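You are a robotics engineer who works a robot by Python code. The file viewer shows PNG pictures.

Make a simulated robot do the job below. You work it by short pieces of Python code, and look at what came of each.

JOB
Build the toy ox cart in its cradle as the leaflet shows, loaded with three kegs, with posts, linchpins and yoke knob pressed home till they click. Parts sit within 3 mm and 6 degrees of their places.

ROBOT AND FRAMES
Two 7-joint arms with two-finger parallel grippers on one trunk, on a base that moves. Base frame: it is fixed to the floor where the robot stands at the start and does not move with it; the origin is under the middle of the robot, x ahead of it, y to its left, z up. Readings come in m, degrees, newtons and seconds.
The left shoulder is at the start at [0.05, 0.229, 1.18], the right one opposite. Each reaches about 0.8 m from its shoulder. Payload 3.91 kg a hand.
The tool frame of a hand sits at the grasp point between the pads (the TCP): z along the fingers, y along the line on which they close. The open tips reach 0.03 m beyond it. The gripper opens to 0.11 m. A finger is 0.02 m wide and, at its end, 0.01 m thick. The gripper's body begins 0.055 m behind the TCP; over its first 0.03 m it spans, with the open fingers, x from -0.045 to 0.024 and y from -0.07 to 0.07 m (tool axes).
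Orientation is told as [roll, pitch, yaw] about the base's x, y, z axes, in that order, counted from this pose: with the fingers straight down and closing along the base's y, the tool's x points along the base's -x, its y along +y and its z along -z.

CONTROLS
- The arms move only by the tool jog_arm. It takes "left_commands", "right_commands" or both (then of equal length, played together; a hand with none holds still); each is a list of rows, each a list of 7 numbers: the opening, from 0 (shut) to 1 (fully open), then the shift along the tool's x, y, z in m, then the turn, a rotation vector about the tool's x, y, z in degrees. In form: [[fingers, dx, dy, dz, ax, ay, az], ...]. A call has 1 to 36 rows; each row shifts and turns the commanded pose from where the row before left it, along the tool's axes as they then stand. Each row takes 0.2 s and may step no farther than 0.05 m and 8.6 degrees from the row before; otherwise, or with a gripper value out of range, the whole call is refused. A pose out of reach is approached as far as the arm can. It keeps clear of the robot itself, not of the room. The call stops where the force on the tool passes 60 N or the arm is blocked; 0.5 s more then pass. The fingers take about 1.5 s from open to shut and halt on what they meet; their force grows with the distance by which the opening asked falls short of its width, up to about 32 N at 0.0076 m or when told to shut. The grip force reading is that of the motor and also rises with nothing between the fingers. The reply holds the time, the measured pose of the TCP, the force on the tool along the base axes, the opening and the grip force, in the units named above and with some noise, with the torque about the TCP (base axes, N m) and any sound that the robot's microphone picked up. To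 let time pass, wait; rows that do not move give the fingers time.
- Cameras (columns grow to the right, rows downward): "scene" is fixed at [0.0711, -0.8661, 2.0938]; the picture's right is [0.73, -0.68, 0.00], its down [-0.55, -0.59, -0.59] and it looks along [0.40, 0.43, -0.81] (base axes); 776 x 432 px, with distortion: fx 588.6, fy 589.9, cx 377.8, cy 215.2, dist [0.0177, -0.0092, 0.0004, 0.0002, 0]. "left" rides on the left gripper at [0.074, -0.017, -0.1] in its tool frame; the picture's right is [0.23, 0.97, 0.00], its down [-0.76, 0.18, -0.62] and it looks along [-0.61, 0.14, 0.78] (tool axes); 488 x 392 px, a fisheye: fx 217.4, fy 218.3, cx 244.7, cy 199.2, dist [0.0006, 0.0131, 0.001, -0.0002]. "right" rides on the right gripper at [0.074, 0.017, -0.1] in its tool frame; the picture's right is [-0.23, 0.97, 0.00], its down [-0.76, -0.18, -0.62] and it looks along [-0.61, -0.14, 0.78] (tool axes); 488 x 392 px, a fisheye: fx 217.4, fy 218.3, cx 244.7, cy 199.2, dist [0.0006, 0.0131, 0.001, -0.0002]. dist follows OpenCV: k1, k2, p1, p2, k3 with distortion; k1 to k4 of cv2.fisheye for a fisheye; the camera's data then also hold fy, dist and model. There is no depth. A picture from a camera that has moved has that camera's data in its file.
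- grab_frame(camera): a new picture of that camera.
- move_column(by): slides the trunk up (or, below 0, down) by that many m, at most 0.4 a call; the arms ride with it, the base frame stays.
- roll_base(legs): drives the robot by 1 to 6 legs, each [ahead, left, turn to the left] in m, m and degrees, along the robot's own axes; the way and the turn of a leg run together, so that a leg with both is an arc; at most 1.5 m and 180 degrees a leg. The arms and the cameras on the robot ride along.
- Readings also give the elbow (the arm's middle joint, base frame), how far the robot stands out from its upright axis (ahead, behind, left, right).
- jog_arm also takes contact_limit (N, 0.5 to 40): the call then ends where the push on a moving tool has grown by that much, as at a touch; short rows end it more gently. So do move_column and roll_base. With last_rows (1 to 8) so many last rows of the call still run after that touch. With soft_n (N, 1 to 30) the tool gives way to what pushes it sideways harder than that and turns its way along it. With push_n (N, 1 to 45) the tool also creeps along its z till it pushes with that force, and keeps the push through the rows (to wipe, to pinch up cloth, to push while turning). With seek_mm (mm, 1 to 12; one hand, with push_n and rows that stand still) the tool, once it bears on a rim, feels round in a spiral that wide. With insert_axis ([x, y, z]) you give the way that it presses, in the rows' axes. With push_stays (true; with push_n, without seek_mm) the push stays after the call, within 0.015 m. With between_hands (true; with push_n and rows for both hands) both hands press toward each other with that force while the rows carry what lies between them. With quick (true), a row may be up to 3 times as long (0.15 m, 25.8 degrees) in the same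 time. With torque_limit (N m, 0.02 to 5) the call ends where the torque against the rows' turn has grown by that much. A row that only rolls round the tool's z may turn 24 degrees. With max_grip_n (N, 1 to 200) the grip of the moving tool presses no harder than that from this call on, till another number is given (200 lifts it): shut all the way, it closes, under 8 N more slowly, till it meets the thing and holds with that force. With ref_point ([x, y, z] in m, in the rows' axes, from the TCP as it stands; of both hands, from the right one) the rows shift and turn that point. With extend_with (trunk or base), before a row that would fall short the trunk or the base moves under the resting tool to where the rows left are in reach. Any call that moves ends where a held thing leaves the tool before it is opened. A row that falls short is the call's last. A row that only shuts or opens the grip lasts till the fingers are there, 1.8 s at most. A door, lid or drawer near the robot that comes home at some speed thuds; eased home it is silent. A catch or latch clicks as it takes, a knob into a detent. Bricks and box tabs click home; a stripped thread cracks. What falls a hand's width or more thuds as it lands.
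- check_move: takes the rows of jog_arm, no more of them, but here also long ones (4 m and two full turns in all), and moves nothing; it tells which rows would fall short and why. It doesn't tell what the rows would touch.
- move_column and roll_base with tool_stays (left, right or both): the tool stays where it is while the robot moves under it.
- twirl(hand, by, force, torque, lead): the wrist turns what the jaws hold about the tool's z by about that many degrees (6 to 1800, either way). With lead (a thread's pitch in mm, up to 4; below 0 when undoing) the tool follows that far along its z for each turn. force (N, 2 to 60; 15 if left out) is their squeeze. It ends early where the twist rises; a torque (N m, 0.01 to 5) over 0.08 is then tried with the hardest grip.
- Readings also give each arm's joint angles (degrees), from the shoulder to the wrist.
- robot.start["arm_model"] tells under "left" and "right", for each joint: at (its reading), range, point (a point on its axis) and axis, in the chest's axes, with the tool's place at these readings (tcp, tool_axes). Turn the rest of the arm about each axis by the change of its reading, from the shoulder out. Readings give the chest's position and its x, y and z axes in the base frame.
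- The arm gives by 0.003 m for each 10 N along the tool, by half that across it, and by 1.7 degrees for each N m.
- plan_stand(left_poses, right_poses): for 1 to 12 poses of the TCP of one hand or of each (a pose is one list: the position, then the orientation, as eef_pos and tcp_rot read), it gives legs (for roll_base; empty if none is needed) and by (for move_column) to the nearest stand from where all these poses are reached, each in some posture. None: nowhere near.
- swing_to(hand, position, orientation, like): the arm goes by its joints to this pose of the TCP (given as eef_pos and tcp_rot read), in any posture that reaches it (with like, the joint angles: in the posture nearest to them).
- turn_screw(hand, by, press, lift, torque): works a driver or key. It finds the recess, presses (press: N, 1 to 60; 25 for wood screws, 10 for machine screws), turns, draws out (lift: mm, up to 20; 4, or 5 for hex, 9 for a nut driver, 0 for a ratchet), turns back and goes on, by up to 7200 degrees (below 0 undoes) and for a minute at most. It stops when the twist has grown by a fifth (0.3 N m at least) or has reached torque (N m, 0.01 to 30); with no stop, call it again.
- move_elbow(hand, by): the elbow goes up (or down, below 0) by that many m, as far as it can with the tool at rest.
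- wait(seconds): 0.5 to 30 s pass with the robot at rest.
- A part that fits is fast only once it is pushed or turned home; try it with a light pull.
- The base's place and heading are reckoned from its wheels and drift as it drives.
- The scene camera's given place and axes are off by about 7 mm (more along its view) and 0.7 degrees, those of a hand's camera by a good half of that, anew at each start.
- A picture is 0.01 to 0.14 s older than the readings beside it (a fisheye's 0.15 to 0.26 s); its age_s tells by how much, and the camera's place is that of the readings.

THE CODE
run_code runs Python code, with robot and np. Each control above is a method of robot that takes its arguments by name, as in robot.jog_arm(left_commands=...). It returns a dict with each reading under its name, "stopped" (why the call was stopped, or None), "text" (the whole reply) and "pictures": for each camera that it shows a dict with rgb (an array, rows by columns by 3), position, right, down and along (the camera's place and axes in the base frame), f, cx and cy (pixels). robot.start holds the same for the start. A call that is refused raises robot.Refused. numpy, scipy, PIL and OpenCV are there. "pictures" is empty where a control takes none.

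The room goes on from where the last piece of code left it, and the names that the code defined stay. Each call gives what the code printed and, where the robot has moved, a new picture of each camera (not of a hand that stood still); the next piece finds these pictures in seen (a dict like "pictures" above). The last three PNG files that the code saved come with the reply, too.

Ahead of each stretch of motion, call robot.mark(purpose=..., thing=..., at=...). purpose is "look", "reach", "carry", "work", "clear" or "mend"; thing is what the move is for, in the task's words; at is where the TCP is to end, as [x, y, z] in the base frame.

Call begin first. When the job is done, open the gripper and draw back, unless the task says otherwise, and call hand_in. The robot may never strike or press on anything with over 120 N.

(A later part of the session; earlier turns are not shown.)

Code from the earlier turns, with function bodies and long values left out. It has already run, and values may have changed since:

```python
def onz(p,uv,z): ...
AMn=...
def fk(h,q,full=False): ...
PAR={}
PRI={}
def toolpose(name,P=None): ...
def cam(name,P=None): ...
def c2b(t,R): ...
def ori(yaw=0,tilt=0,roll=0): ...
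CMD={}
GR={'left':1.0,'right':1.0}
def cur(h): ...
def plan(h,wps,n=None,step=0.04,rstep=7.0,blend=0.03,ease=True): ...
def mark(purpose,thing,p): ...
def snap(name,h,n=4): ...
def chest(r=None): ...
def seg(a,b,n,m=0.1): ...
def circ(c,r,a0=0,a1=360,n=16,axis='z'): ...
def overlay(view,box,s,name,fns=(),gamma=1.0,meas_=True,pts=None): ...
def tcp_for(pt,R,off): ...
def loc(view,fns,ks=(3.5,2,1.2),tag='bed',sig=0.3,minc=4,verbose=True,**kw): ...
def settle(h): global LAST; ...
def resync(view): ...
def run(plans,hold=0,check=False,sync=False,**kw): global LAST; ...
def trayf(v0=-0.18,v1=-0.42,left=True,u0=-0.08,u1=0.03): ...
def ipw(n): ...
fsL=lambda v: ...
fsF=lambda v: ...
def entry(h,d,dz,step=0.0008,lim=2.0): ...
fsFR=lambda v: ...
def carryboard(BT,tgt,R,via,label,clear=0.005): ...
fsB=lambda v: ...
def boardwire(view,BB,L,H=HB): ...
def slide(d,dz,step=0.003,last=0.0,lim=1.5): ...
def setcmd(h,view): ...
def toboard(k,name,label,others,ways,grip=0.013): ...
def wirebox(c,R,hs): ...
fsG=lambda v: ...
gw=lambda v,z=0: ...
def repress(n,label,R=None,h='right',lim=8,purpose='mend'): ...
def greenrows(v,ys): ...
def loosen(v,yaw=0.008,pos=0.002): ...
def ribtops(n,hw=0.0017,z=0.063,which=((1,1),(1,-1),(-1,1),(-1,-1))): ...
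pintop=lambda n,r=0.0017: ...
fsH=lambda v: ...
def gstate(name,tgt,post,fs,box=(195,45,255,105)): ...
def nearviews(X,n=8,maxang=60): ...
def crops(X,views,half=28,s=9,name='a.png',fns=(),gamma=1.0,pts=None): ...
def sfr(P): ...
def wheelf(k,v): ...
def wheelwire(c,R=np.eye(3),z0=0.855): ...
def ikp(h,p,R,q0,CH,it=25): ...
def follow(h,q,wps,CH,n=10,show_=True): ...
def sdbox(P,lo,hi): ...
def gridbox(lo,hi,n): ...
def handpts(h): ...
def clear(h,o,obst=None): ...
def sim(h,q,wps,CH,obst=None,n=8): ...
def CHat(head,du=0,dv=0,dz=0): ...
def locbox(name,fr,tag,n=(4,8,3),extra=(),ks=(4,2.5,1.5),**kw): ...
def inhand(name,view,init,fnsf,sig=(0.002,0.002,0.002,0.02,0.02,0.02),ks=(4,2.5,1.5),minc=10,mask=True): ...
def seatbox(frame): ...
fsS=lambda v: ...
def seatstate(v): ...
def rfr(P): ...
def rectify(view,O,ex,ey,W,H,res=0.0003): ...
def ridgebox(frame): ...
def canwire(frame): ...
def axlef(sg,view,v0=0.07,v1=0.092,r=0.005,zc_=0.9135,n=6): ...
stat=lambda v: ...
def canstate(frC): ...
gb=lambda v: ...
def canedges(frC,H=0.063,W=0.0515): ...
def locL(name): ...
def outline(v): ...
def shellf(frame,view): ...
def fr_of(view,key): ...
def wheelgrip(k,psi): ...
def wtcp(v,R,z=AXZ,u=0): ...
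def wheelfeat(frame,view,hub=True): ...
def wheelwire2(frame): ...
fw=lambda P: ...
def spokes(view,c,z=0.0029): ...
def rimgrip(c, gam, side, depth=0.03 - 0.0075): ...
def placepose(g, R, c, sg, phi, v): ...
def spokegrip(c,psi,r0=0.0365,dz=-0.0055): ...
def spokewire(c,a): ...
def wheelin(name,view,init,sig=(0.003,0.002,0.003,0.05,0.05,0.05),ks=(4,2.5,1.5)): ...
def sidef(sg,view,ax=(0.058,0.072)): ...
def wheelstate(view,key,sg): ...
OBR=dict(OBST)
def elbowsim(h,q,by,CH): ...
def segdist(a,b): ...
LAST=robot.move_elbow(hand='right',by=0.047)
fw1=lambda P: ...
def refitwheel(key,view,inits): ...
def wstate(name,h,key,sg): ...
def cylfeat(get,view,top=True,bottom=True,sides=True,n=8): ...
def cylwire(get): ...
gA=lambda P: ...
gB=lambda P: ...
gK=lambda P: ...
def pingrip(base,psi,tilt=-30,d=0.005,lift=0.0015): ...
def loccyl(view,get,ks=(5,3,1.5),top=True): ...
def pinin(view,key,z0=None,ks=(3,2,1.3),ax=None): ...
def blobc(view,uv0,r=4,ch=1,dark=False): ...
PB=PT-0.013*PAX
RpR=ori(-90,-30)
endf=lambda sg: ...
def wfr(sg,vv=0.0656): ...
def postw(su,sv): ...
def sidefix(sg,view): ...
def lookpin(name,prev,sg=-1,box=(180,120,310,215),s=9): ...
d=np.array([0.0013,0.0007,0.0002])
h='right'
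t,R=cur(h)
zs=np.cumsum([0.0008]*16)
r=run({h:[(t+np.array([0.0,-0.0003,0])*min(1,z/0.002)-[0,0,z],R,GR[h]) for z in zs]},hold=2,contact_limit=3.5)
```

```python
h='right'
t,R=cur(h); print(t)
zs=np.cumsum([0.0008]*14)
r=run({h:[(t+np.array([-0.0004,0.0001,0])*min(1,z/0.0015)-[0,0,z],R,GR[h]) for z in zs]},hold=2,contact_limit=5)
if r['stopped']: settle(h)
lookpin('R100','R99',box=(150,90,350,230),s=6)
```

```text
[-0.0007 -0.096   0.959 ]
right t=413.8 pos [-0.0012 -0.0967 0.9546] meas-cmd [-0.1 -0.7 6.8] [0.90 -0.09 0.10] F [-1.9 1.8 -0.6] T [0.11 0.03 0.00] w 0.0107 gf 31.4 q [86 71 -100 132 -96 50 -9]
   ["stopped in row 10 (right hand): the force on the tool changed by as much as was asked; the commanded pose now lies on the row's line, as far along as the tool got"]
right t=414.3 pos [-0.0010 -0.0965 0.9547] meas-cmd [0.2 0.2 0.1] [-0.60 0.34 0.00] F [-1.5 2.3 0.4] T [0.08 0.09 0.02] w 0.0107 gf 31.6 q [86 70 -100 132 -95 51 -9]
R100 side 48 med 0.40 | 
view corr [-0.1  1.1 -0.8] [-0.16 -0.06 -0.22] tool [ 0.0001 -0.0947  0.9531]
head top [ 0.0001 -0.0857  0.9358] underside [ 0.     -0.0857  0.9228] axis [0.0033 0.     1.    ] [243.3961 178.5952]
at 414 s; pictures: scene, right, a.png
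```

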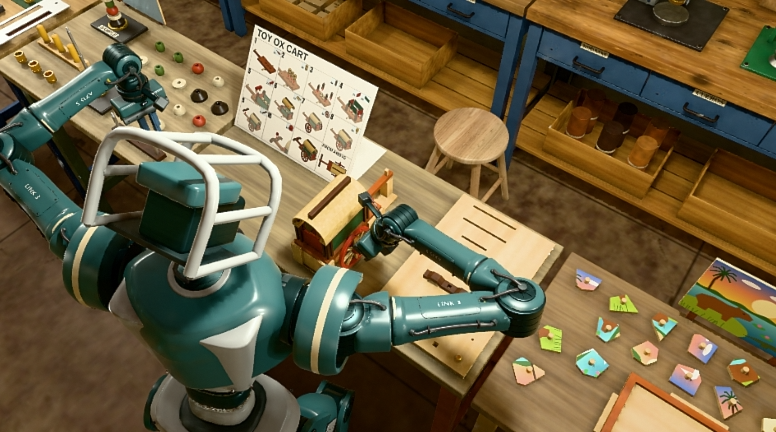

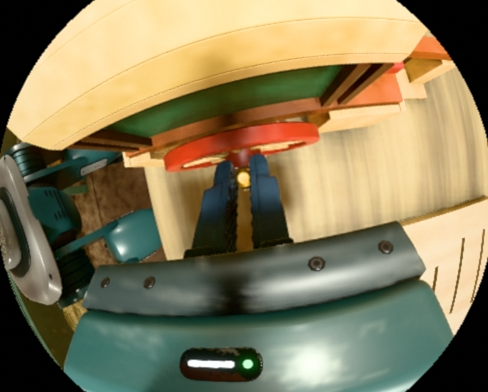

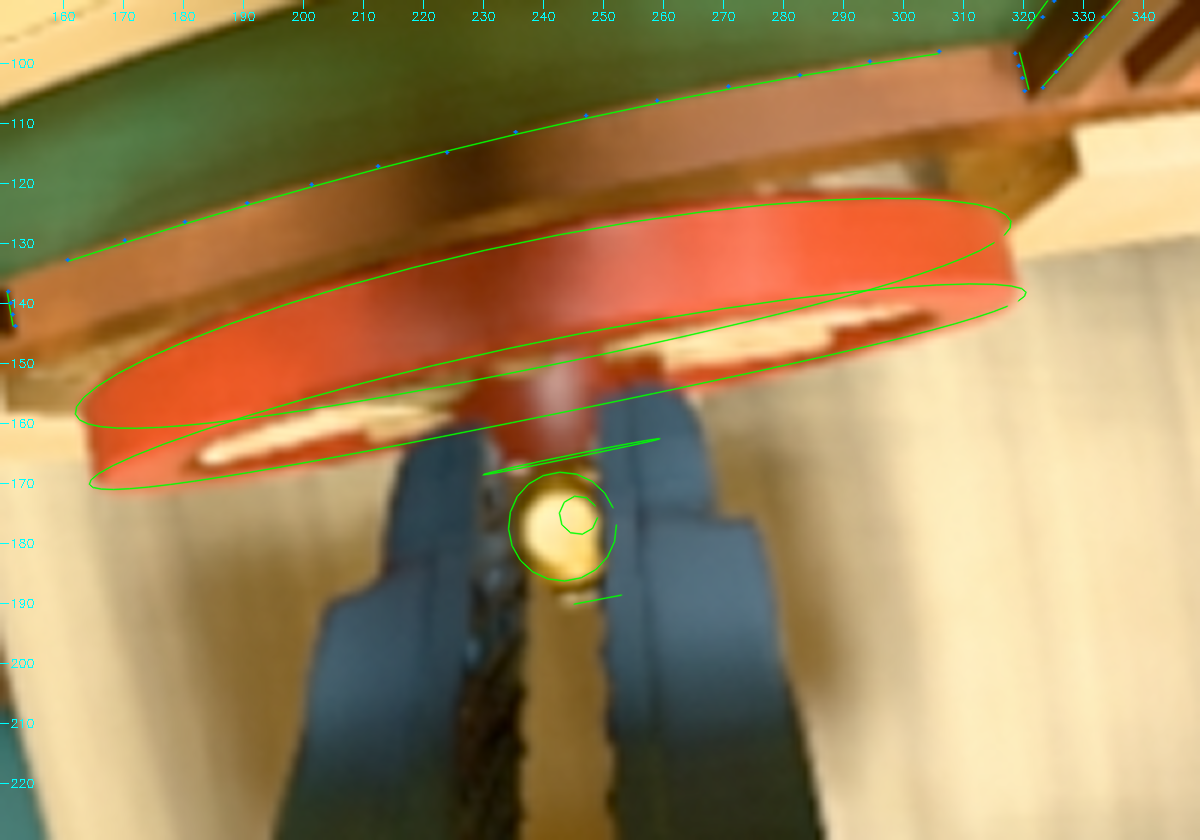

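```python
h='right'
t,_=cur(h); CMD[h]=c2b(t,RpR); t,R=cur(h); print(t)
zs=np.cumsum([0.0003,0.0005]+[0.0008]*11)
r=run({h:[(t+np.array([-0.0005,0.0007,0])*min(1,(i+1)/2)-[0,0,z],R,GR[h]) for i,z in enumerate(zs)]},hold=2,contact_limit=5)
if r['stopped']: settle(h)
lookpin('R101','R100',box=(150,90,350,230),s=6)
```

```text
[-0.0012 -0.0967  0.9546]
right t=415.7 pos [-0.0011 -0.0965 0.9547] meas-cmd [0.6 -0.5 9.7] [0.10 0.17 0.05] F [-1.1 1.4 0.4] T [0.00 0.03 0.02] w 0.0107 gf 31.3 q [86 70 -100 132 -96 51 -8]
   ["stopped in row 4 (right hand): the force on the tool changed by as much as was asked; the commanded pose now lies on the row's line, as far along as the tool got"]
right t=416.2 pos [-0.0011 -0.0965 0.9547] meas-cmd [0.0 0.0 0.0] [0.10 0.17 0.05] F [-0.9 -0.1 0.3] T [0.00 0.02 -0.02] w 0.0107 gf 32.1 q [86 70 -100 132 -96 51 -8]
R101 side 48 med 0.47 | 
view corr [ 0.3  1.5 -2.1] [-0.18 -0.02 -0.51] tool [-0.0003 -0.0942  0.9523]
head top [-0.0003 -0.0853  0.935 ] underside [-0.0003 -0.0854  0.922 ] axis [0.0033 0.0048 1.    ] [243.497  178.7305]
at 416 s; pictures: scene, a.png
```

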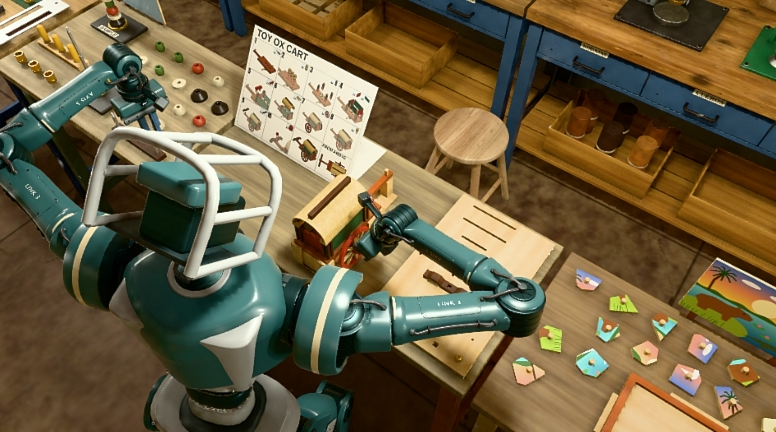

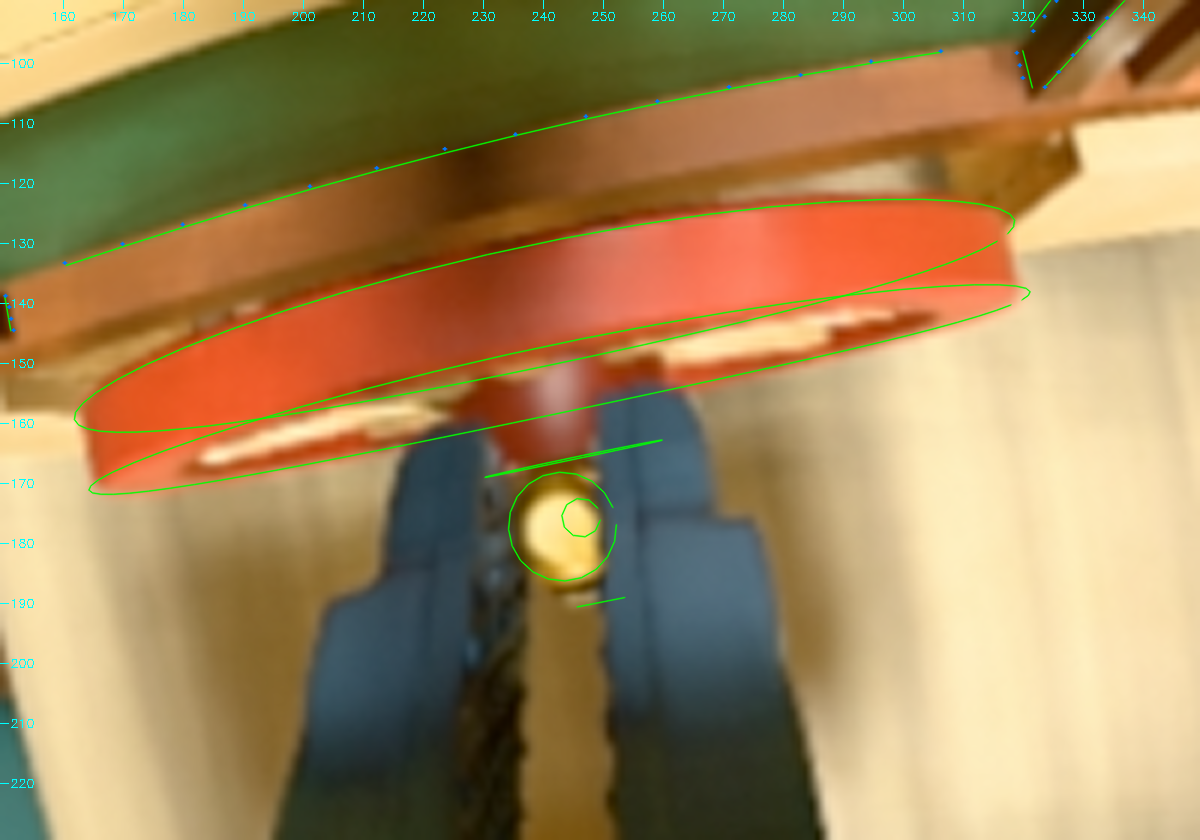

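```python
h='right'
t,R=cur(h); print(t)
zs=np.cumsum([0.0007]*8)
r=run({h:[(t+np.array([-0.0002,0.0,0])-[0,0,z],R,GR[h]) for i,z in enumerate(zs)]},hold=2,contact_limit=8)
if r['stopped']: settle(h)
lookpin('R102','R101',box=(150,90,350,230),s=6)
```

```text
[-0.0011 -0.0965  0.9547]
right t=418.6 pos [-0.0015 -0.0966 0.9531] meas-cmd [-0.2 -0.1 4.0] [0.30 -0.17 -0.05] F [0.2 -0.3 0.1] T [0.01 -0.01 -0.01] w 0.0107 gf 31.6 q [86 70 -100 132 -96 51 -8]
   ["stopped in row 9 (right hand): the force on the tool changed by as much as was asked; the commanded pose now lies on the row's line, as far along as the tool got"]
right t=419.1 pos [-0.0015 -0.0966 0.9531] meas-cmd [0.0 0.0 0.0] [0.30 -0.17 -0.15] F [0.3 -0.3 -0.6] T [-0.03 0.02 0.00] w 0.0107 gf 32.4 q [86 70 -100 132 -96 51 -8]
R102 side 49 med 0.41 | 
view corr [ 0.2  1.7 -1.9] [-0.21 -0.03 -0.4 ] tool [-0.0005 -0.0944  0.9511]
head top [-0.0004 -0.0854  0.9338] underside [-0.0004 -0.0854  0.9208] axis [-0.0019  0.0018  1.    ] [243.5397 178.671 ]
at 419 s; pictures: scene, a.png
```

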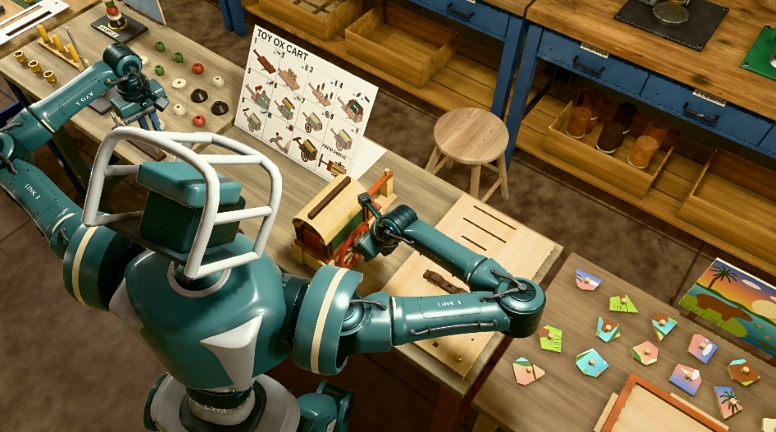

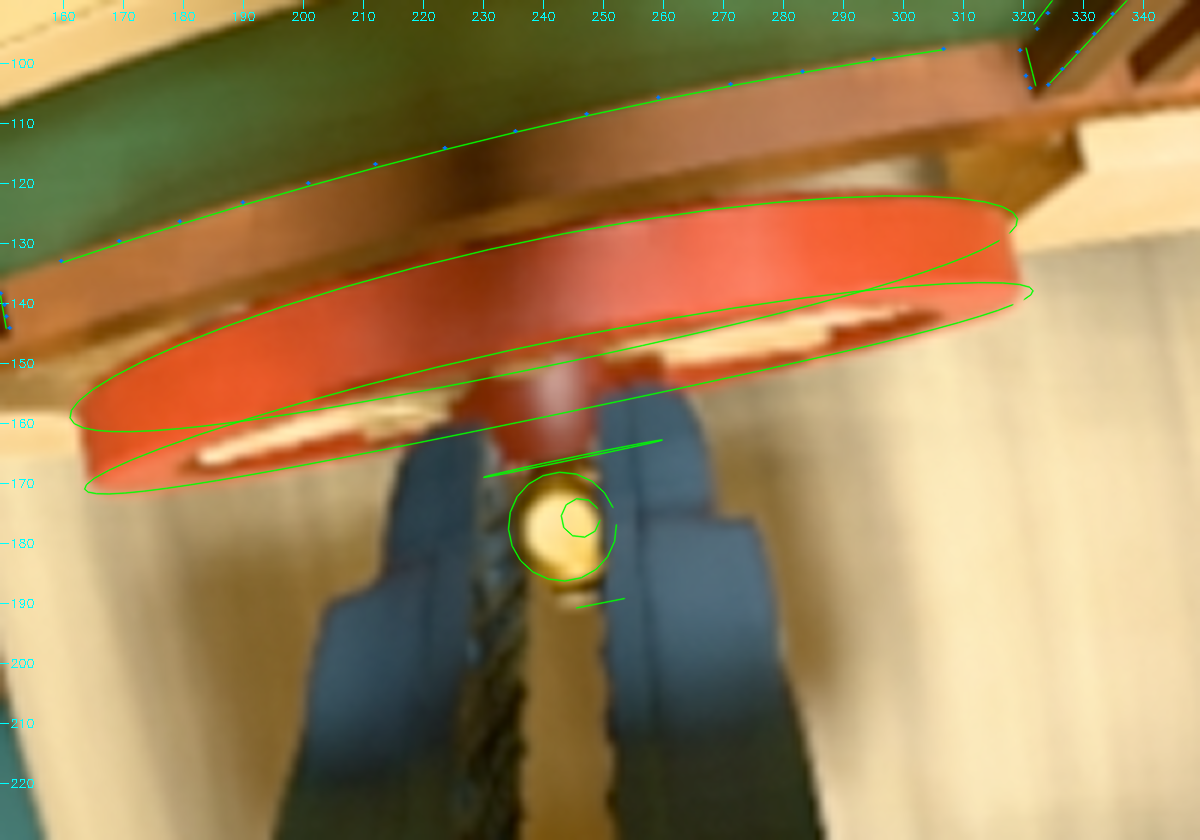

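```python
h='right'
t,R=cur(h); print(t)
zs=np.cumsum([0.0008]*8)
r=run({h:[(t-[0,0,z],R,GR[h]) for i,z in enumerate(zs)]},hold=2,contact_limit=12)
print(r['text'])
if r['stopped']: settle(h)
lookpin('R103','R102',box=(110,60,390,240),s=5)
```

```text
[-0.0015 -0.0966  0.9531]
right t=421.2 pos [-0.0012 -0.0968 0.9497] meas-cmd [0.4 -0.2 3.0] [0.40 -0.09 -0.00] F [-2.2 -2.7 7.3] T [-0.07 0.07 0.04] w 0.0107 gf 31.4 q [85 70 -100 132 -97 50 -9]
   ['heard: snap']
time: 421.2
left_eef_pos: [0.3657, 0.2308, 1.0988]
left_tcp_rot: [0.0, 0.3, 89.4]
left_ft_force: [-0.4, 0.4, -0.2]
left_mean force: [0.32, -0.03, 0.12]
left_ft_torque: [-0.01, 0.03, -0.01]
left_gripper_width: 0.013
left_finger_force: 0.1
left_joint angles: [113.2, 68.0, -100.2, 96.6, -79.8, 100.2, -91.9]
left_elbow: [0.0747, 0.2048, 1.2306]
right_eef_pos: [0.5726, -0.2905, 0.9497]
right_tcp_rot: [0.1, 30.4, -80.6]
right_ft_force: [-1.8, -3.3, 7.5]
right_mean force: [-1.71, -3.03, 7.29]
right_ft_torque: [-0.08, 0.06, 0.04]
right_gripper_width: 0.0107
right_finger_force: 31.4
right_joint angles: [85.2, 70.1, -100.0, 131.7, -96.6, 50.2, -8.6]
right_elbow: [0.5862, -0.6824, 1.1675]
right joints allow a turn about the tool's z of: [180.0, -160.0]
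trunk travel left (down, up): [-0.401, 0.102]
robot x, y, heading: [0.1734, -0.3217, 30.3]
stands out: [0.502, 0.295, 0.572, 0.576]
chest position: [0.1742, -0.3233, 1.1802]
chest axes: [[0.8652, 0.5014, 0.0007], [-0.5014, 0.8652, 0.0], [-0.0007, -0.0004, 1.0]]
heard: snap
R103 side 45 med 0.36 | 
view corr [-0.5  1.7 -1.7] [-0.12  0.02 -0.61] tool [-0.0009 -0.0943  0.9469]
head top [-0.0008 -0.0853  0.9296] underside [-0.0008 -0.0853  0.9166] axis [-0.0008 -0.0011  1.    ] [243.4421 178.625 ]
at 421 s; pictures: scene, right, a.png
```

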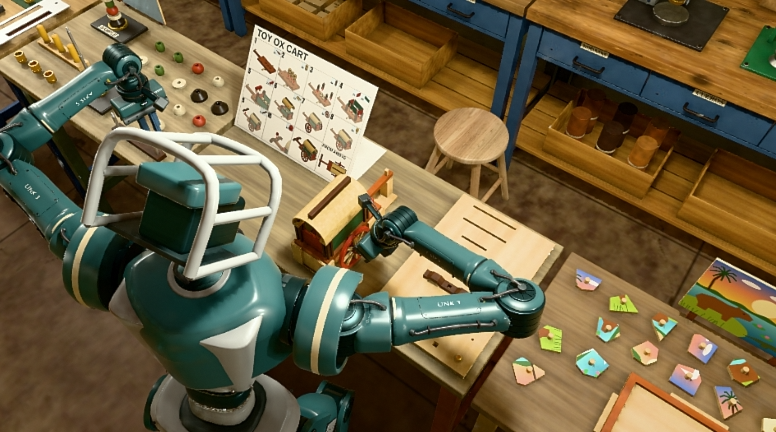

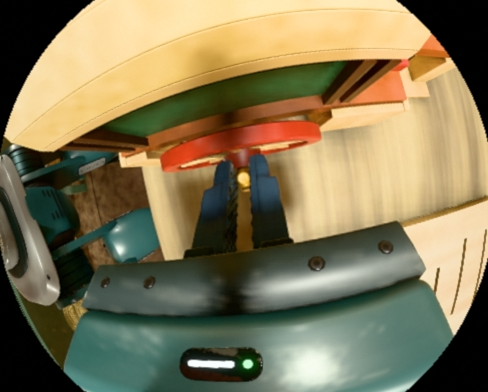

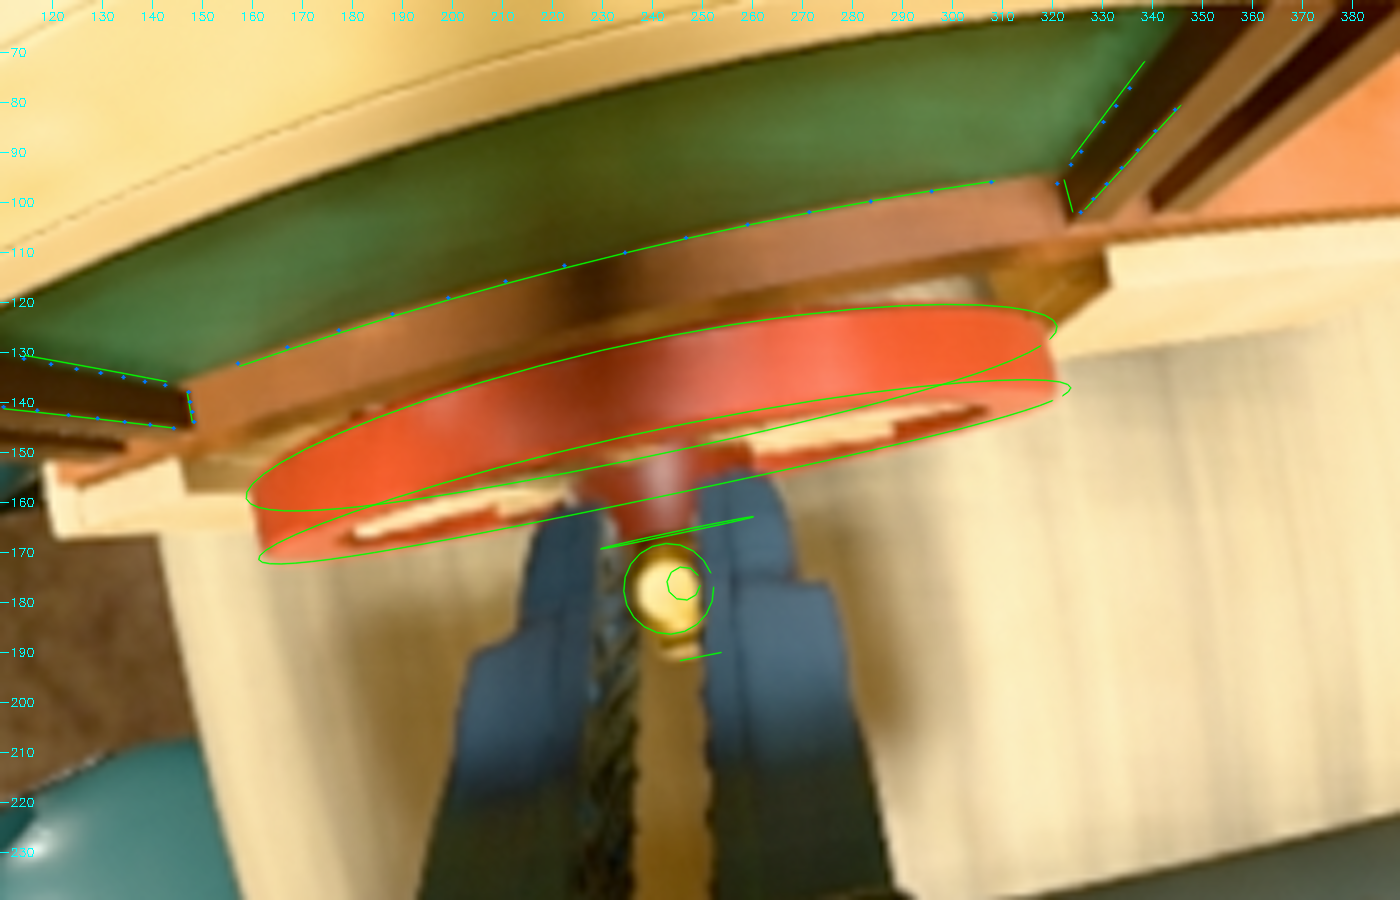

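```python
CH=chest(); qR=np.array(LAST['right_joint angles']); qL=np.array(LAST['left_joint angles'])
print(CH[0])
pA=np.r_[PAR['pinA'],0.8672]
print('LEFT')
for psi in (125,100):
    pg,Rg=pingrip(pA,psi,-30)
    Rl=ori(90,-30); pl_=tcp_for([0,0.0854,0.9185],Rl,PB)
    q=sim('left',qL,[((-0.17,0.0,1.10),ori(100,-15),'mid'),(pg+[0,0,0.07],Rg,'above'),(pg,Rg,'pick'),(pg+[0,0,0.07],Rg,'lift'),((-0.17,-0.1,1.05),ori(100,-30),'mid'),((-0.13,0.12,1.05),Rl,'mid2'),(pl_+[0,0.02,0.05],Rl,'pre'),(pl_,Rl,'place')],CH,OBR)
print('RIGHT')
for psi,yaw in ((-55,80),(-20,85)):
    pg,Rg=pingrip(pA,psi,-30)
    Rl=ori(yaw,-30); pl_=tcp_for([0,0.0854,0.9185],Rl,PB)
    q=sim('right',qR,[((0,-0.14,1.0),RpR,'up'),(pg+[0,0,0.07],Rg,'above'),(pg,Rg,'pick'),(pg+[0,0,0.07],Rg,'lift'),((-0.05,-0.12,1.14),ori(20,-30),'mid'),((0,0.1,1.13),ori(yaw-10,-30),'mid2'),(pl_+[0,0.02,0.05],Rl,'pre'),(pl_,Rl,'place')],CH,OBR)
```

```text
[-0.3996 -0.0644  1.1802]
LEFT
mid        [-0.17  0.    1.1 ] [119  20 -91 129 -64  65   5] err 0.000 clr 0.096 body/ridge elb [-0.22  0.34  1.33] J2max 67
above      [-0.076 -0.4    0.969] [  76  -22  -90   87 -119   67   43] err 0.186 clr 0.022 fore/ridge elb [-0.13  0.14  1.11] J2max 10
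pick       [-0.076 -0.4    0.899] [  50  -22  -88   76 -139   78   40] err 0.277 clr -0.020 fore/cartlow elb [-0.18  0.12  1.  ] J2max -22
lift       [-0.076 -0.4    0.969] [  59  -22  -90   84 -134   69   42] err 0.218 clr -0.022 fore/cartlow elb [-0.16  0.13  1.03] J2max -22
mid        [-0.17 -0.1   1.05] [  74    3  -73  128 -104   84   20] err 0.000 clr 0.008 fore/cartlow elb [-0.15  0.27  1.1 ] J2max 2
mid2       [-0.13  0.12  1.05] [ 66  43 -56 127 -78  88 -30] err 0.000 clr 0.032 body/canopy elb [-0.3   0.43  1.1 ] J2max 43
pre        [0.    0.114 0.999] [ 67  28 -63  96 -86  87 -47] err 0.000 clr 0.072 cam/canopy elb [-0.23  0.38  1.08] J2max 41
place      [0.    0.094 0.949] [ 63  26 -66  96 -91  82 -48] err 0.000 clr 0.025 cam/canopy elb [-0.23  0.37  1.06] J2max 27
mid        [-0.17  0.    1.1 ] [119  20 -91 129 -64  65   5] err 0.000 clr 0.096 body/ridge elb [-0.22  0.34  1.33] J2max 67
above      [-0.072 -0.398  0.969] [  67  -22  -87   83 -116   58   10] err 0.164 clr 0.002 fore/ridge elb [-0.14  0.13  1.07] J2max 10
pick       [-0.072 -0.398  0.899] [  60  -22  -94   69 -119   62   14] err 0.261 clr -0.047 fore/cartlow elb [-0.16  0.13  1.04] J2max -22
lift       [-0.072 -0.398  0.969] [  64  -22  -90   79 -119   62   16] err 0.234 clr -0.044 fore/cartlow elb [-0.15  0.13  1.06] J2max -22
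mid        [-0.17 -0.1   1.05] [  77    4  -75  128 -102   81   20] err 0.000 clr -0.005 fore/ridge elb [-0.15  0.28  1.12] J2max 3
mid2       [-0.13  0.12  1.05] [ 69  45 -60 127 -77  85 -31] err 0.000 clr 0.032 body/canopy elb [-0.3   0.44  1.11] J2max 44
pre        [0.    0.114 0.999] [ 70  29 -66  96 -84  85 -47] err 0.000 clr 0.072 cam/canopy elb [-0.23  0.39  1.09] J2max 42
place      [0.    0.094 0.949] [ 65  27 -69  96 -89  80 -48] err 0.000 clr 0.025 cam/canopy elb [-0.23  0.37  1.07] J2max 28
RIGHT
up         [ 0.   -0.14  1.  ] [ 92  81 -95 134 -83  58 -18] err 0.000 clr 0.035 cam/cartlow elb [-0.1  -0.52  1.18] J2max 80
above      [-0.063 -0.419  0.969] [  89  119  -98  116  -65   91 -109] err 0.000 clr 0.108 body/yoke elb [-0.3  -0.57  1.18] J2max 118
pick       [-0.063 -0.419  0.899] [  88  115 -111  113  -69   79 -114] err 0.000 clr 0.057 body/tray elb [-0.28 -0.57  1.18] J2max 118
lift       [-0.063 -0.419  0.969] [  89  119  -98  116  -65   91 -109] err 0.000 clr 0.066 body/tray elb [-0.3  -0.57  1.18] J2max 118
mid        [-0.05 -0.12  1.14] [ 102   46  -81  111  -45  112 -102] err 0.000 clr 0.103 body/ridge elb [ 0.01 -0.38  1.23] J2max 113
mid2       [0.   0.1  1.13] [ 117   -9 -113   57  -48  114 -170] err 0.000 clr 0.095 body/ridge elb [-0.04 -0.1   1.31] J2max 39
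pre        [0.002 0.114 0.999] [  92   -9  -98   59  -79  114 -171] err 0.001 clr 0.062 body/cartlow elb [-0.01 -0.09  1.19] J2max -8
place      [0.002 0.094 0.949] [  88   -5 -101   64  -82  109 -170] err 0.000 clr 0.027 cam/cartlow elb [-0.   -0.11  1.17] J2max -5
up         [ 0.   -0.14  1.  ] [ 92  81 -95 134 -83  58 -18] err 0.000 clr 0.035 cam/cartlow elb [-0.1  -0.52  1.18] J2max 80
above      [-0.059 -0.413  0.969] [  88  108  -98  116  -71  101 -131] err 0.000 clr 0.103 body/yoke elb [-0.24 -0.57  1.18] J2max 108
pick       [-0.059 -0.413  0.899] [  84  104 -108  112  -75   88 -135] err 0.000 clr 0.040 body/yoke elb [-0.22 -0.57  1.18] J2max 108
lift       [-0.059 -0.413  0.969] [  88  108  -98  116  -71  101 -131] err 0.000 clr 0.046 body/yoke elb [-0.24 -0.57  1.18] J2max 108
mid        [-0.05 -0.12  1.14] [ 103   46  -83  111  -45  112 -103] err 0.000 clr 0.102 body/canopy elb [ 0.01 -0.38  1.24] J2max 104
mid2       [0.   0.1  1.13] [ 116   -7 -109   60  -52  114 -171] err 0.007 clr 0.095 body/ridge elb [-0.03 -0.11  1.31] J2max 39
pre        [0.001 0.114 0.999] [  92   -8  -96   64  -82  114 -171] err 0.013 clr 0.066 fore/ridge elb [-0.01 -0.1   1.19] J2max -7
place      [0.001 0.094 0.949] [  83   -4  -94   67  -91  114 -171] err 0.006 clr 0.017 fore/ridge elb [-0.   -0.11  1.14] J2max -4
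at 421 s; pictures: none, as the robot has not moved
```

```python
def nullscan(h,p,R,q0,CH,steps=(-60,60),obst=OBR):
    rg=AMn[h]['rg'].copy(); AMn[h]['rg'][6]=[-300,300]; AMn[h]['rg'][5]=[-140,140]
    try:
        q,err,P=ikp(h,p,R,q0,CH,it=60); res=[]
        for sgn in (1,-1):
            qq=q.copy(); nprev=None
            for i in range(0,60):
                pc,Rc,Pp,A=fk(h,qq,True); J=np.r_[np.cross(A,pc-Pp).T,A.T]; n=np.linalg.svd(J)[2][-1]
                if nprev is None: n=n*np.sign(n[2])*sgn
                elif n@nprev<0: n=-n
                nprev=n; qq,err,P=ikp(h,p,R,qq+np.degrees(n*0.04),CH)
                if i%8==0: res.append((sgn*i,np.round(qq).astype(int),round(err,4),clear(h,(p,R,qq,err,P),obst),np.round(P[3],2),min(sdbox(seg(P[3],P[5],8,0),*b).min()-0.05 for b in obst.values())))
        for x in sorted(res,key=lambda x:x[0]): print(x[0],x[1],x[2],'%.3f %s/%s'%x[3],x[4],'fore %.3f'%x[5])
    finally: AMn[h]['rg'][:]=rg
Rl=ori(90,-30); pl_=tcp_for([0,0.0854,0.9185],Rl,PB)
for dz in (0,0.09):
    print('dz',dz); nullscan('right',pl_,Rl,[88,-5,-101,64,-82,109,-175],(CH[0]+[0,0,dz],CH[1]))
print('camera low')
for psi in (-90,-60):
    pg,Rg=pingrip(pA,psi,30); Rl=ori(-90,30); pl_=tcp_for([0,0.0854,0.9185],Rl,PB*[-1,1,1])
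    q=sim('right',qR,[((0,-0.14,1.0),RpR,'up'),(pg+[0,0,0.07],Rg,'above'),(pg,Rg,'pick'),(pg+[0,0,0.07],Rg,'lift'),((-0.05,-0.12,1.14),ori(-90,30),'mid'),((0,0.1,1.13),Rl,'mid2'),(pl_+[0,0.02,0.05],Rl,'pre'),(pl_,Rl,'place')],CH,OBR)
```

```text
dz 0
-56 [ 115  -22 -144   67  -38   82 -191] 0.0 0.025 cam/canopy [-0.07 -0.05  1.28] fore 0.093
-48 [ 115  -22 -144   67  -38   82 -191] 0.0 0.025 cam/canopy [-0.07 -0.05  1.28] fore 0.093
-40 [ 115  -22 -144   67  -38   82 -191] 0.0 0.025 cam/canopy [-0.07 -0.05  1.28] fore 0.093
-32 [ 114  -22 -144   67  -39   82 -191] 0.0 0.025 cam/canopy [-0.07 -0.05  1.28] fore 0.093
-24 [ 109  -16 -134   67  -50   87 -186] 0.0 0.025 cam/canopy [-0.04 -0.07  1.26] fore 0.085
-16 [ 104  -12 -124   67  -61   93 -181] 0.0 0.025 cam/canopy [-0.02 -0.08  1.24] fore 0.072
-8 [  97   -8 -114   67  -72  100 -178] 0.0 0.025 cam/canopy [-0.01 -0.1   1.21] fore 0.055
0 [  88   -5 -101   67  -86  109 -176] 0.0 0.025 cam/canopy [-0.   -0.11  1.17] fore 0.030
0 [  90   -6 -103   67  -83  108 -177] 0.0 0.025 cam/canopy [-0.   -0.1   1.18] fore 0.035
8 [  81   -5  -90   67  -97  117 -177] 0.0 0.010 fore/ridge [-0.   -0.11  1.13] fore 0.010
16 [  74   -5  -80   67 -108  124 -178] 0.0 -0.008 fore/ridge [-0.01 -0.11  1.1 ] fore -0.008
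24 [  68   -7  -71   67 -120  130 -182] 0.0 -0.027 fore/ridge [-0.03 -0.11  1.07] fore -0.027
32 [  62   -9  -62   67 -133  135 -187] 0.0 -0.039 fore/ridge [-0.04 -0.1   1.05] fore -0.039
40 [  57  -12  -54   67 -147  139 -194] 0.0 -0.048 fore/canopy [-0.06 -0.09  1.03] fore -0.048
48 [  57  -12  -54   67 -147  139 -194] 0.0 -0.048 fore/canopy [-0.06 -0.09  1.03] fore -0.048
56 [  57  -12  -54   67 -147  139 -194] 0.0 -0.048 fore/canopy [-0.06 -0.09  1.03] fore -0.048
dz 0.09
-56 [  99  -22 -144   60  -49   79 -187] 0.0 0.025 cam/canopy [-0.05 -0.04  1.3 ] fore 0.098
-48 [  99  -22 -144   60  -49   79 -187] 0.0 0.025 cam/canopy [-0.05 -0.04  1.3 ] fore 0.098
-40 [  99  -22 -144   60  -49   79 -187] 0.0 0.025 cam/canopy [-0.05 -0.04  1.3 ] fore 0.098
-32 [  99  -22 -144   60  -49   79 -187] 0.0 0.025 cam/canopy [-0.05 -0.04  1.3 ] fore 0.098
-24 [  97  -20 -141   60  -54   81 -186] 0.0 0.025 cam/canopy [-0.05 -0.05  1.29] fore 0.095
-16 [  92  -15 -130   60  -65   87 -182] 0.0 0.025 cam/canopy [-0.03 -0.07  1.27] fore 0.087
-8 [  87  -12 -120   60  -77   93 -180] 0.0 0.025 cam/canopy [-0.02 -0.08  1.24] fore 0.074
0 [  79   -8 -107   60  -91  102 -179] 0.0 0.025 cam/canopy [-0.02 -0.1   1.21] fore 0.054
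0 [  81   -9 -109   60  -89  100 -179] 0.0 0.025 cam/canopy [-0.02 -0.09  1.22] fore 0.059
8 [  73   -7  -96   60 -103  108 -180] 0.0 0.025 cam/canopy [-0.02 -0.1   1.18] fore 0.037
16 [  66   -7  -86   60 -115  114 -182] 0.0 0.020 fore/ridge [-0.03 -0.11  1.15] fore 0.020
24 [  60   -8  -76   60 -127  120 -186] 0.0 0.006 fore/ridge [-0.04 -0.11  1.12] fore 0.006
32 [  55  -10  -66   60 -140  124 -191] 0.0 -0.007 fore/ridge [-0.06 -0.1   1.1 ] fore -0.007
40 [  50  -13  -57   60 -154  127 -197] 0.0 -0.020 fore/ridge [-0.08 -0.1   1.09] fore -0.020
48 [  47  -15  -51   60 -163  129 -201] 0.0 -0.027 fore/ridge [-0.1  -0.09  1.08] fore -0.027
56 [  47  -15  -51   60 -163  129 -201] 0.0 -0.027 fore/ridge [-0.1  -0.09  1.08] fore -0.027
camera low
up         [ 0.   -0.14  1.  ] [ 92  81 -95 134 -83  58 -18] err 0.000 clr 0.035 cam/cartlow elb [-0.1  -0.52  1.18] J2max 80
above      [-0.07  -0.398  0.969] [  41  103  -59  143 -107  101  -23] err 0.021 clr 0.098 cam/cartlow elb [-0.19 -0.56  1.23] J2max 102
pick       [-0.07  -0.398  0.899] [  32   97  -67  142 -124   93  -15] err 0.001 clr 0.053 cam/tray elb [-0.17 -0.55  1.2 ] J2max 102
lift       [-0.07  -0.398  0.969] [  17  108  -39  143 -105   92  -21] err 0.021 clr 0.062 cam/tray elb [-0.18 -0.54  1.27] J2max 108
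mid        [-0.05 -0.12  1.14] [-58 146  81 119 -56 114  14] err 0.008 clr 0.078 cam/canopy elb [-0.   -0.33  1.32] J2max 146
mid2       [0.   0.1  1.13] [-65 146  92 105 -65 114   5] err 0.233 clr 0.097 cam/ridge elb [ 0.01 -0.32  1.29] J2max 146
pre        [-0.     0.114  0.999] [-65 146  69 114 -73  71   5] err 0.252 clr 0.060 body/canopy elb [ 0.01 -0.32  1.29] J2max 146
place      [-0.     0.094  0.949] [-65 146  62 116 -76  66   6] err 0.247 clr -0.005 body/canopy elb [ 0.01 -0.32  1.28] J2max 146
up         [ 0.   -0.14  1.  ] [ 92  81 -95 134 -83  58 -18] err 0.000 clr 0.035 cam/cartlow elb [-0.1  -0.52  1.18] J2max 80
above      [-0.076 -0.4    0.969] [  15  119  -44  143 -110   72  -50] err 0.072 clr 0.098 cam/cartlow elb [-0.19 -0.53  1.32] J2max 118
pick       [-0.076 -0.4    0.899] [ -17  113  -34  143 -135   69  -27] err 0.041 clr 0.057 cam/tray elb [-0.13 -0.52  1.28] J2max 117
lift       [-0.076 -0.4    0.969] [   9  122  -40  143 -109   68  -48] err 0.072 clr 0.052 cam/tray elb [-0.19 -0.52  1.34] J2max 122
mid        [-0.05 -0.12  1.14] [-58 146  81 119 -56 114  14] err 0.016 clr 0.079 cam/canopy elb [-0.   -0.33  1.32] J2max 146
mid2       [0.   0.1  1.13] [-65 146  92 105 -65 114   5] err 0.233 clr 0.097 cam/ridge elb [ 0.01 -0.32  1.29] J2max 146
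pre        [-0.     0.114  0.999] [-65 146  69 114 -73  71   5] err 0.252 clr 0.060 body/canopy elb [ 0.01 -0.32  1.29] J2max 146
place      [-0.     0.094  0.949] [-65 146  62 116 -76  66   6] err 0.247 clr -0.005 body/canopy elb [ 0.01 -0.32  1.28] J2max 146
at 421 s; pictures: none, as the robot has not moved
```

```python
h='right'
t,R=cur(h); g=GR[h]
mark('clear','linchpin',t+[0,-0.03,0.05])
up=np.array([0.0003,0.0003,0.0026])
rows=[(t+up*0.6,R,g),(t+up,R,g),(t+up,R,g)]+[(t+up+[0,0,0.0004],R,0.019/0.11)]*3
r=run({h:rows})
pA=np.r_[PAR['pinA'],0.8672]
pg,Rg=pingrip(pA,-55,-30,d=0.007)
print(pg)
t,R=cur(h)
if r['right_gripper_width']>0.016 and 'pop' not in r['text']:
    mark('reach','linchpin',pg)
    pl=plan(h,[(t+[0,-0.012,0.010],R,0.019),(t+[0,-0.06,0.035],R,0.02),(pg+[0,0,0.07],Rg,0.026),(pg+[0,0,0.022],Rg,0.026)],step=0.035,blend=0.03)
    print(len(pl))
    r=run({h:pl},hold=3)
    snap('R104',h); loosen('R104',0.004,0.004)
    overlay('R104',(150,90,350,250),6,'a.png',cylwire(gA),gamma=0.9)
```

```text
right t=422.7 pos [-0.0002 -0.0961 0.9498] meas-cmd [1.0 0.2 0.1] [0.10 0.09 0.20] F [0.0 -0.2 0.2] T [0.01 -0.00 -0.03] w 0.0199 gf 0.0 q [85 70 -100 132 -96 51 -8]
[-0.0622 -0.4205  0.899 ]
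14
right t=426.2 pos [-0.0602 -0.4211 0.9186] meas-cmd [1.9 -0.6 -2.4] [0.18 -0.08 -0.15] F [-0.0 -0.3 -0.4] T [0.01 0.02 0.00] w 0.0253 gf 0.1 q [86 116 -107 114 -68 81 -113]
at 426 s; pictures: scene, right, a.png
```

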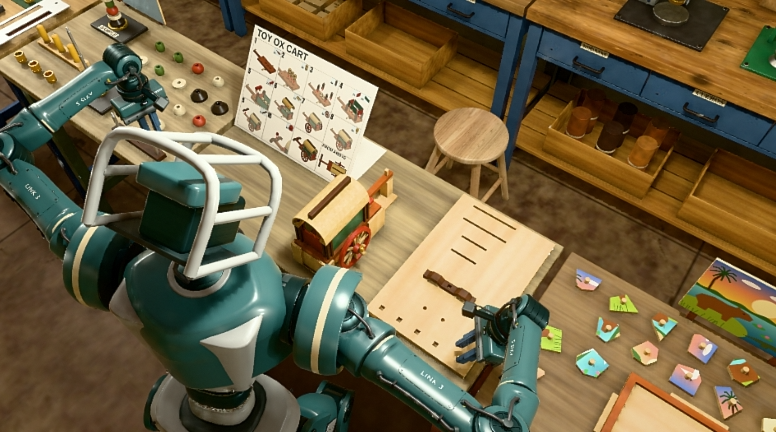

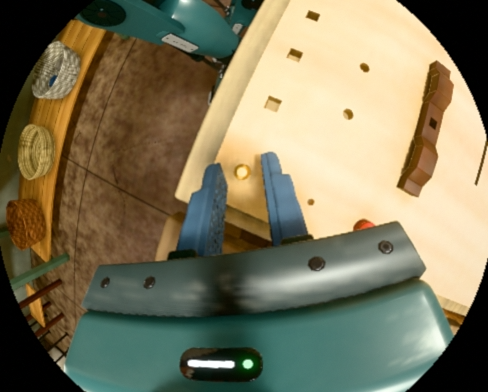

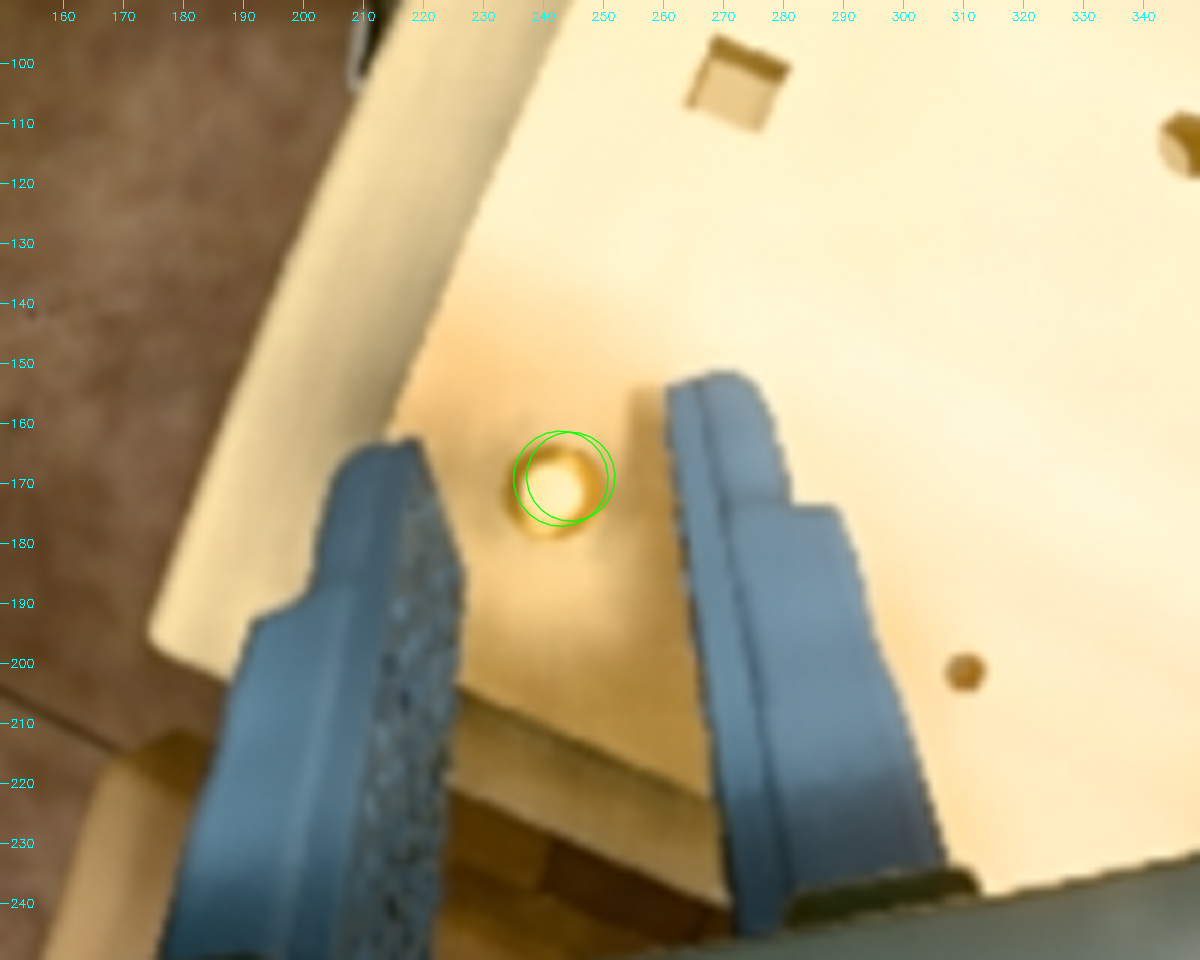

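```python
h='right'; v='R104'
def locpin(v,uv0,prev=None):
    if prev: PAR['view_'+v]=PAR['view_'+prev].copy()
    PRI['view_'+v]=(np.zeros(6),np.array([0.003,0.003,0.0005,0.001,0.001,0.001]))
    top=lambda P:[np.r_[P['pinA'],0.8672+0.0105]]
    fns=[lambda P:circ(np.r_[P['pinA'],0.8672+0.009],0.0059,0,360,24)]
    loc(v,fns,ks=(3.5,2,1.2),tag='cyl',sig=0.4,minc=6,mask=False)
    return fns
uv=blobc(v,(241.7,171),r=7); print(uv)
X=onz(cam(v),[uv],0.8672+0.012)[0]; print(X, X[:2]-PAR['pinA'])
PAR['view_'+v][:2]-=X[:2]-PAR['pinA']
print(np.round(PAR['view_'+v]*1000,1))
overlay(v,(200,80,370,220),7,'a.png',cylwire(gA)+[f for f in trayf(v)] if False else cylwire(gA),gamma=0.9)
```

```text
[241.639  172.1344]
[-0.0699 -0.4118  0.8792] [-0.     -0.0023]
[0.  2.3 0.  0.  0.  0. ]
at 426 s; pictures: a.png
```

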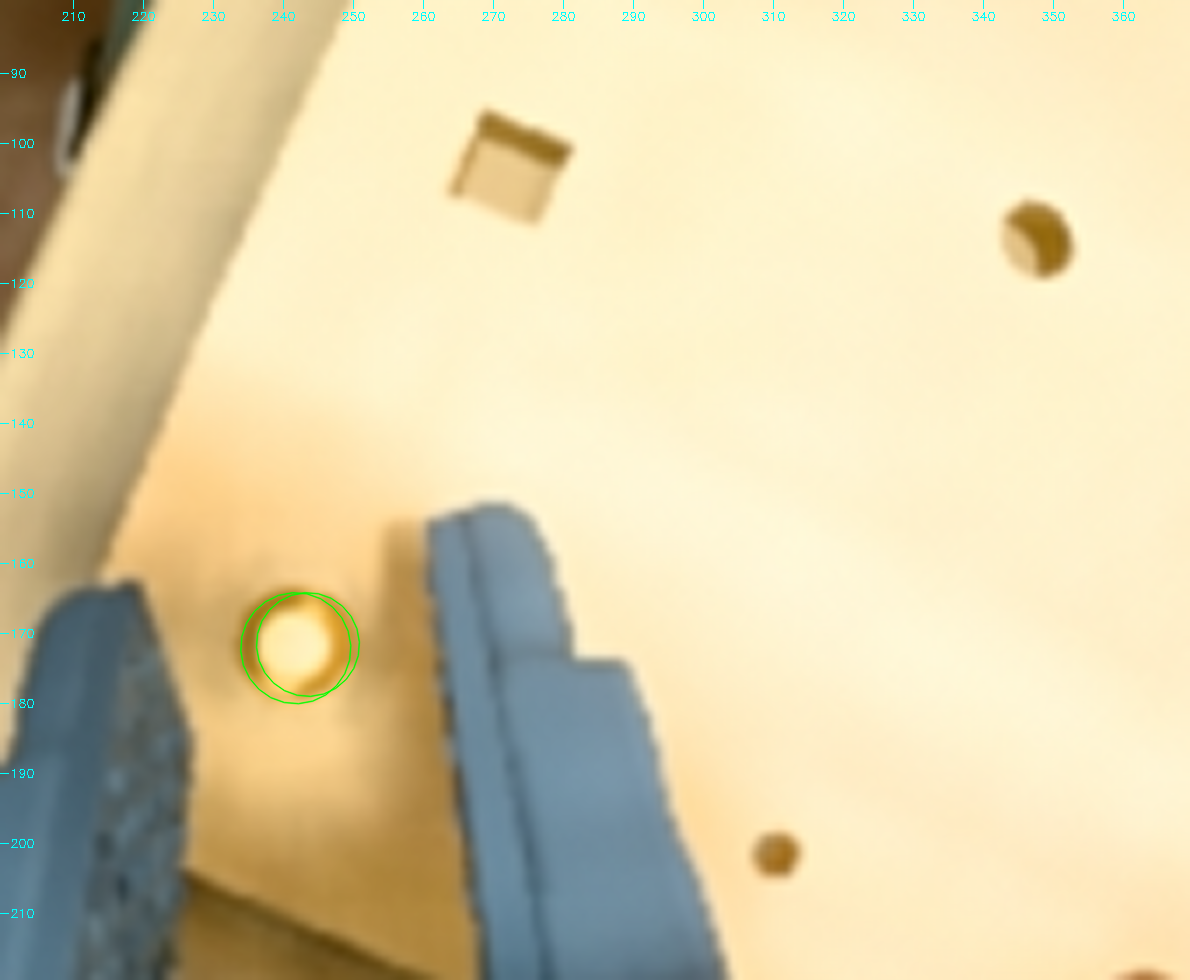

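```python
h='right'; resync('R104')
pg,Rg=pingrip(pA,-55,-30,d=0.0065,lift=0.0018)
t,R=cur(h); print(np.round((pg-t)*1000,1))
pl=[(t+(pg-t)*np.array([min(1,1.6*s),min(1,1.6*s),s]),Rg,(0.026-0.006*s)/0.11) for s in (0.15,0.35,0.55,0.72,0.86,0.95,1.0)]
r=run({h:pl},hold=3,contact_limit=3)
def pinlook(v,prev,uv0=(242,172),z=0.8792):
    snap(v,'right'); PAR['view_'+v]=PAR['view_'+prev].copy()
    uv=blobc(v,uv0,r=7.5); X=onz(cam(v),[uv],z)[0]; PAR['view_'+v][:2]-=X[:2]-PAR['pinA']
    t,R=toolpose(v); print(uv,np.round(PAR['view_'+v][:3]*1000,1),'pin base in tool',np.round(R.T@(pA-t)*1000,1),'tool',np.round(t,4))
    overlay(v,(200,130,300,210),9,'a.png',cylwire(gA),gamma=0.9)
pinlook('R105','R104')
```

```text
[ -2.1  -2.4 -19.4]
right t=428.8 pos [-0.0629 -0.4220 0.8990] meas-cmd [-0.5 -1.9 -0.3] [0.18 -0.08 -0.15] F [-0.1 -0.1 -0.3] T [0.00 0.02 -0.03] w 0.0208 gf 0.0 q [86 115 -110 112 -68 78 -115]
[243.2393 171.5226] [-0.7  1.5  0. ] pin base in tool [-5.   0.4 33.7] tool [-0.0631 -0.4201  0.8989]
at 429 s; pictures: scene, right, a.png
```

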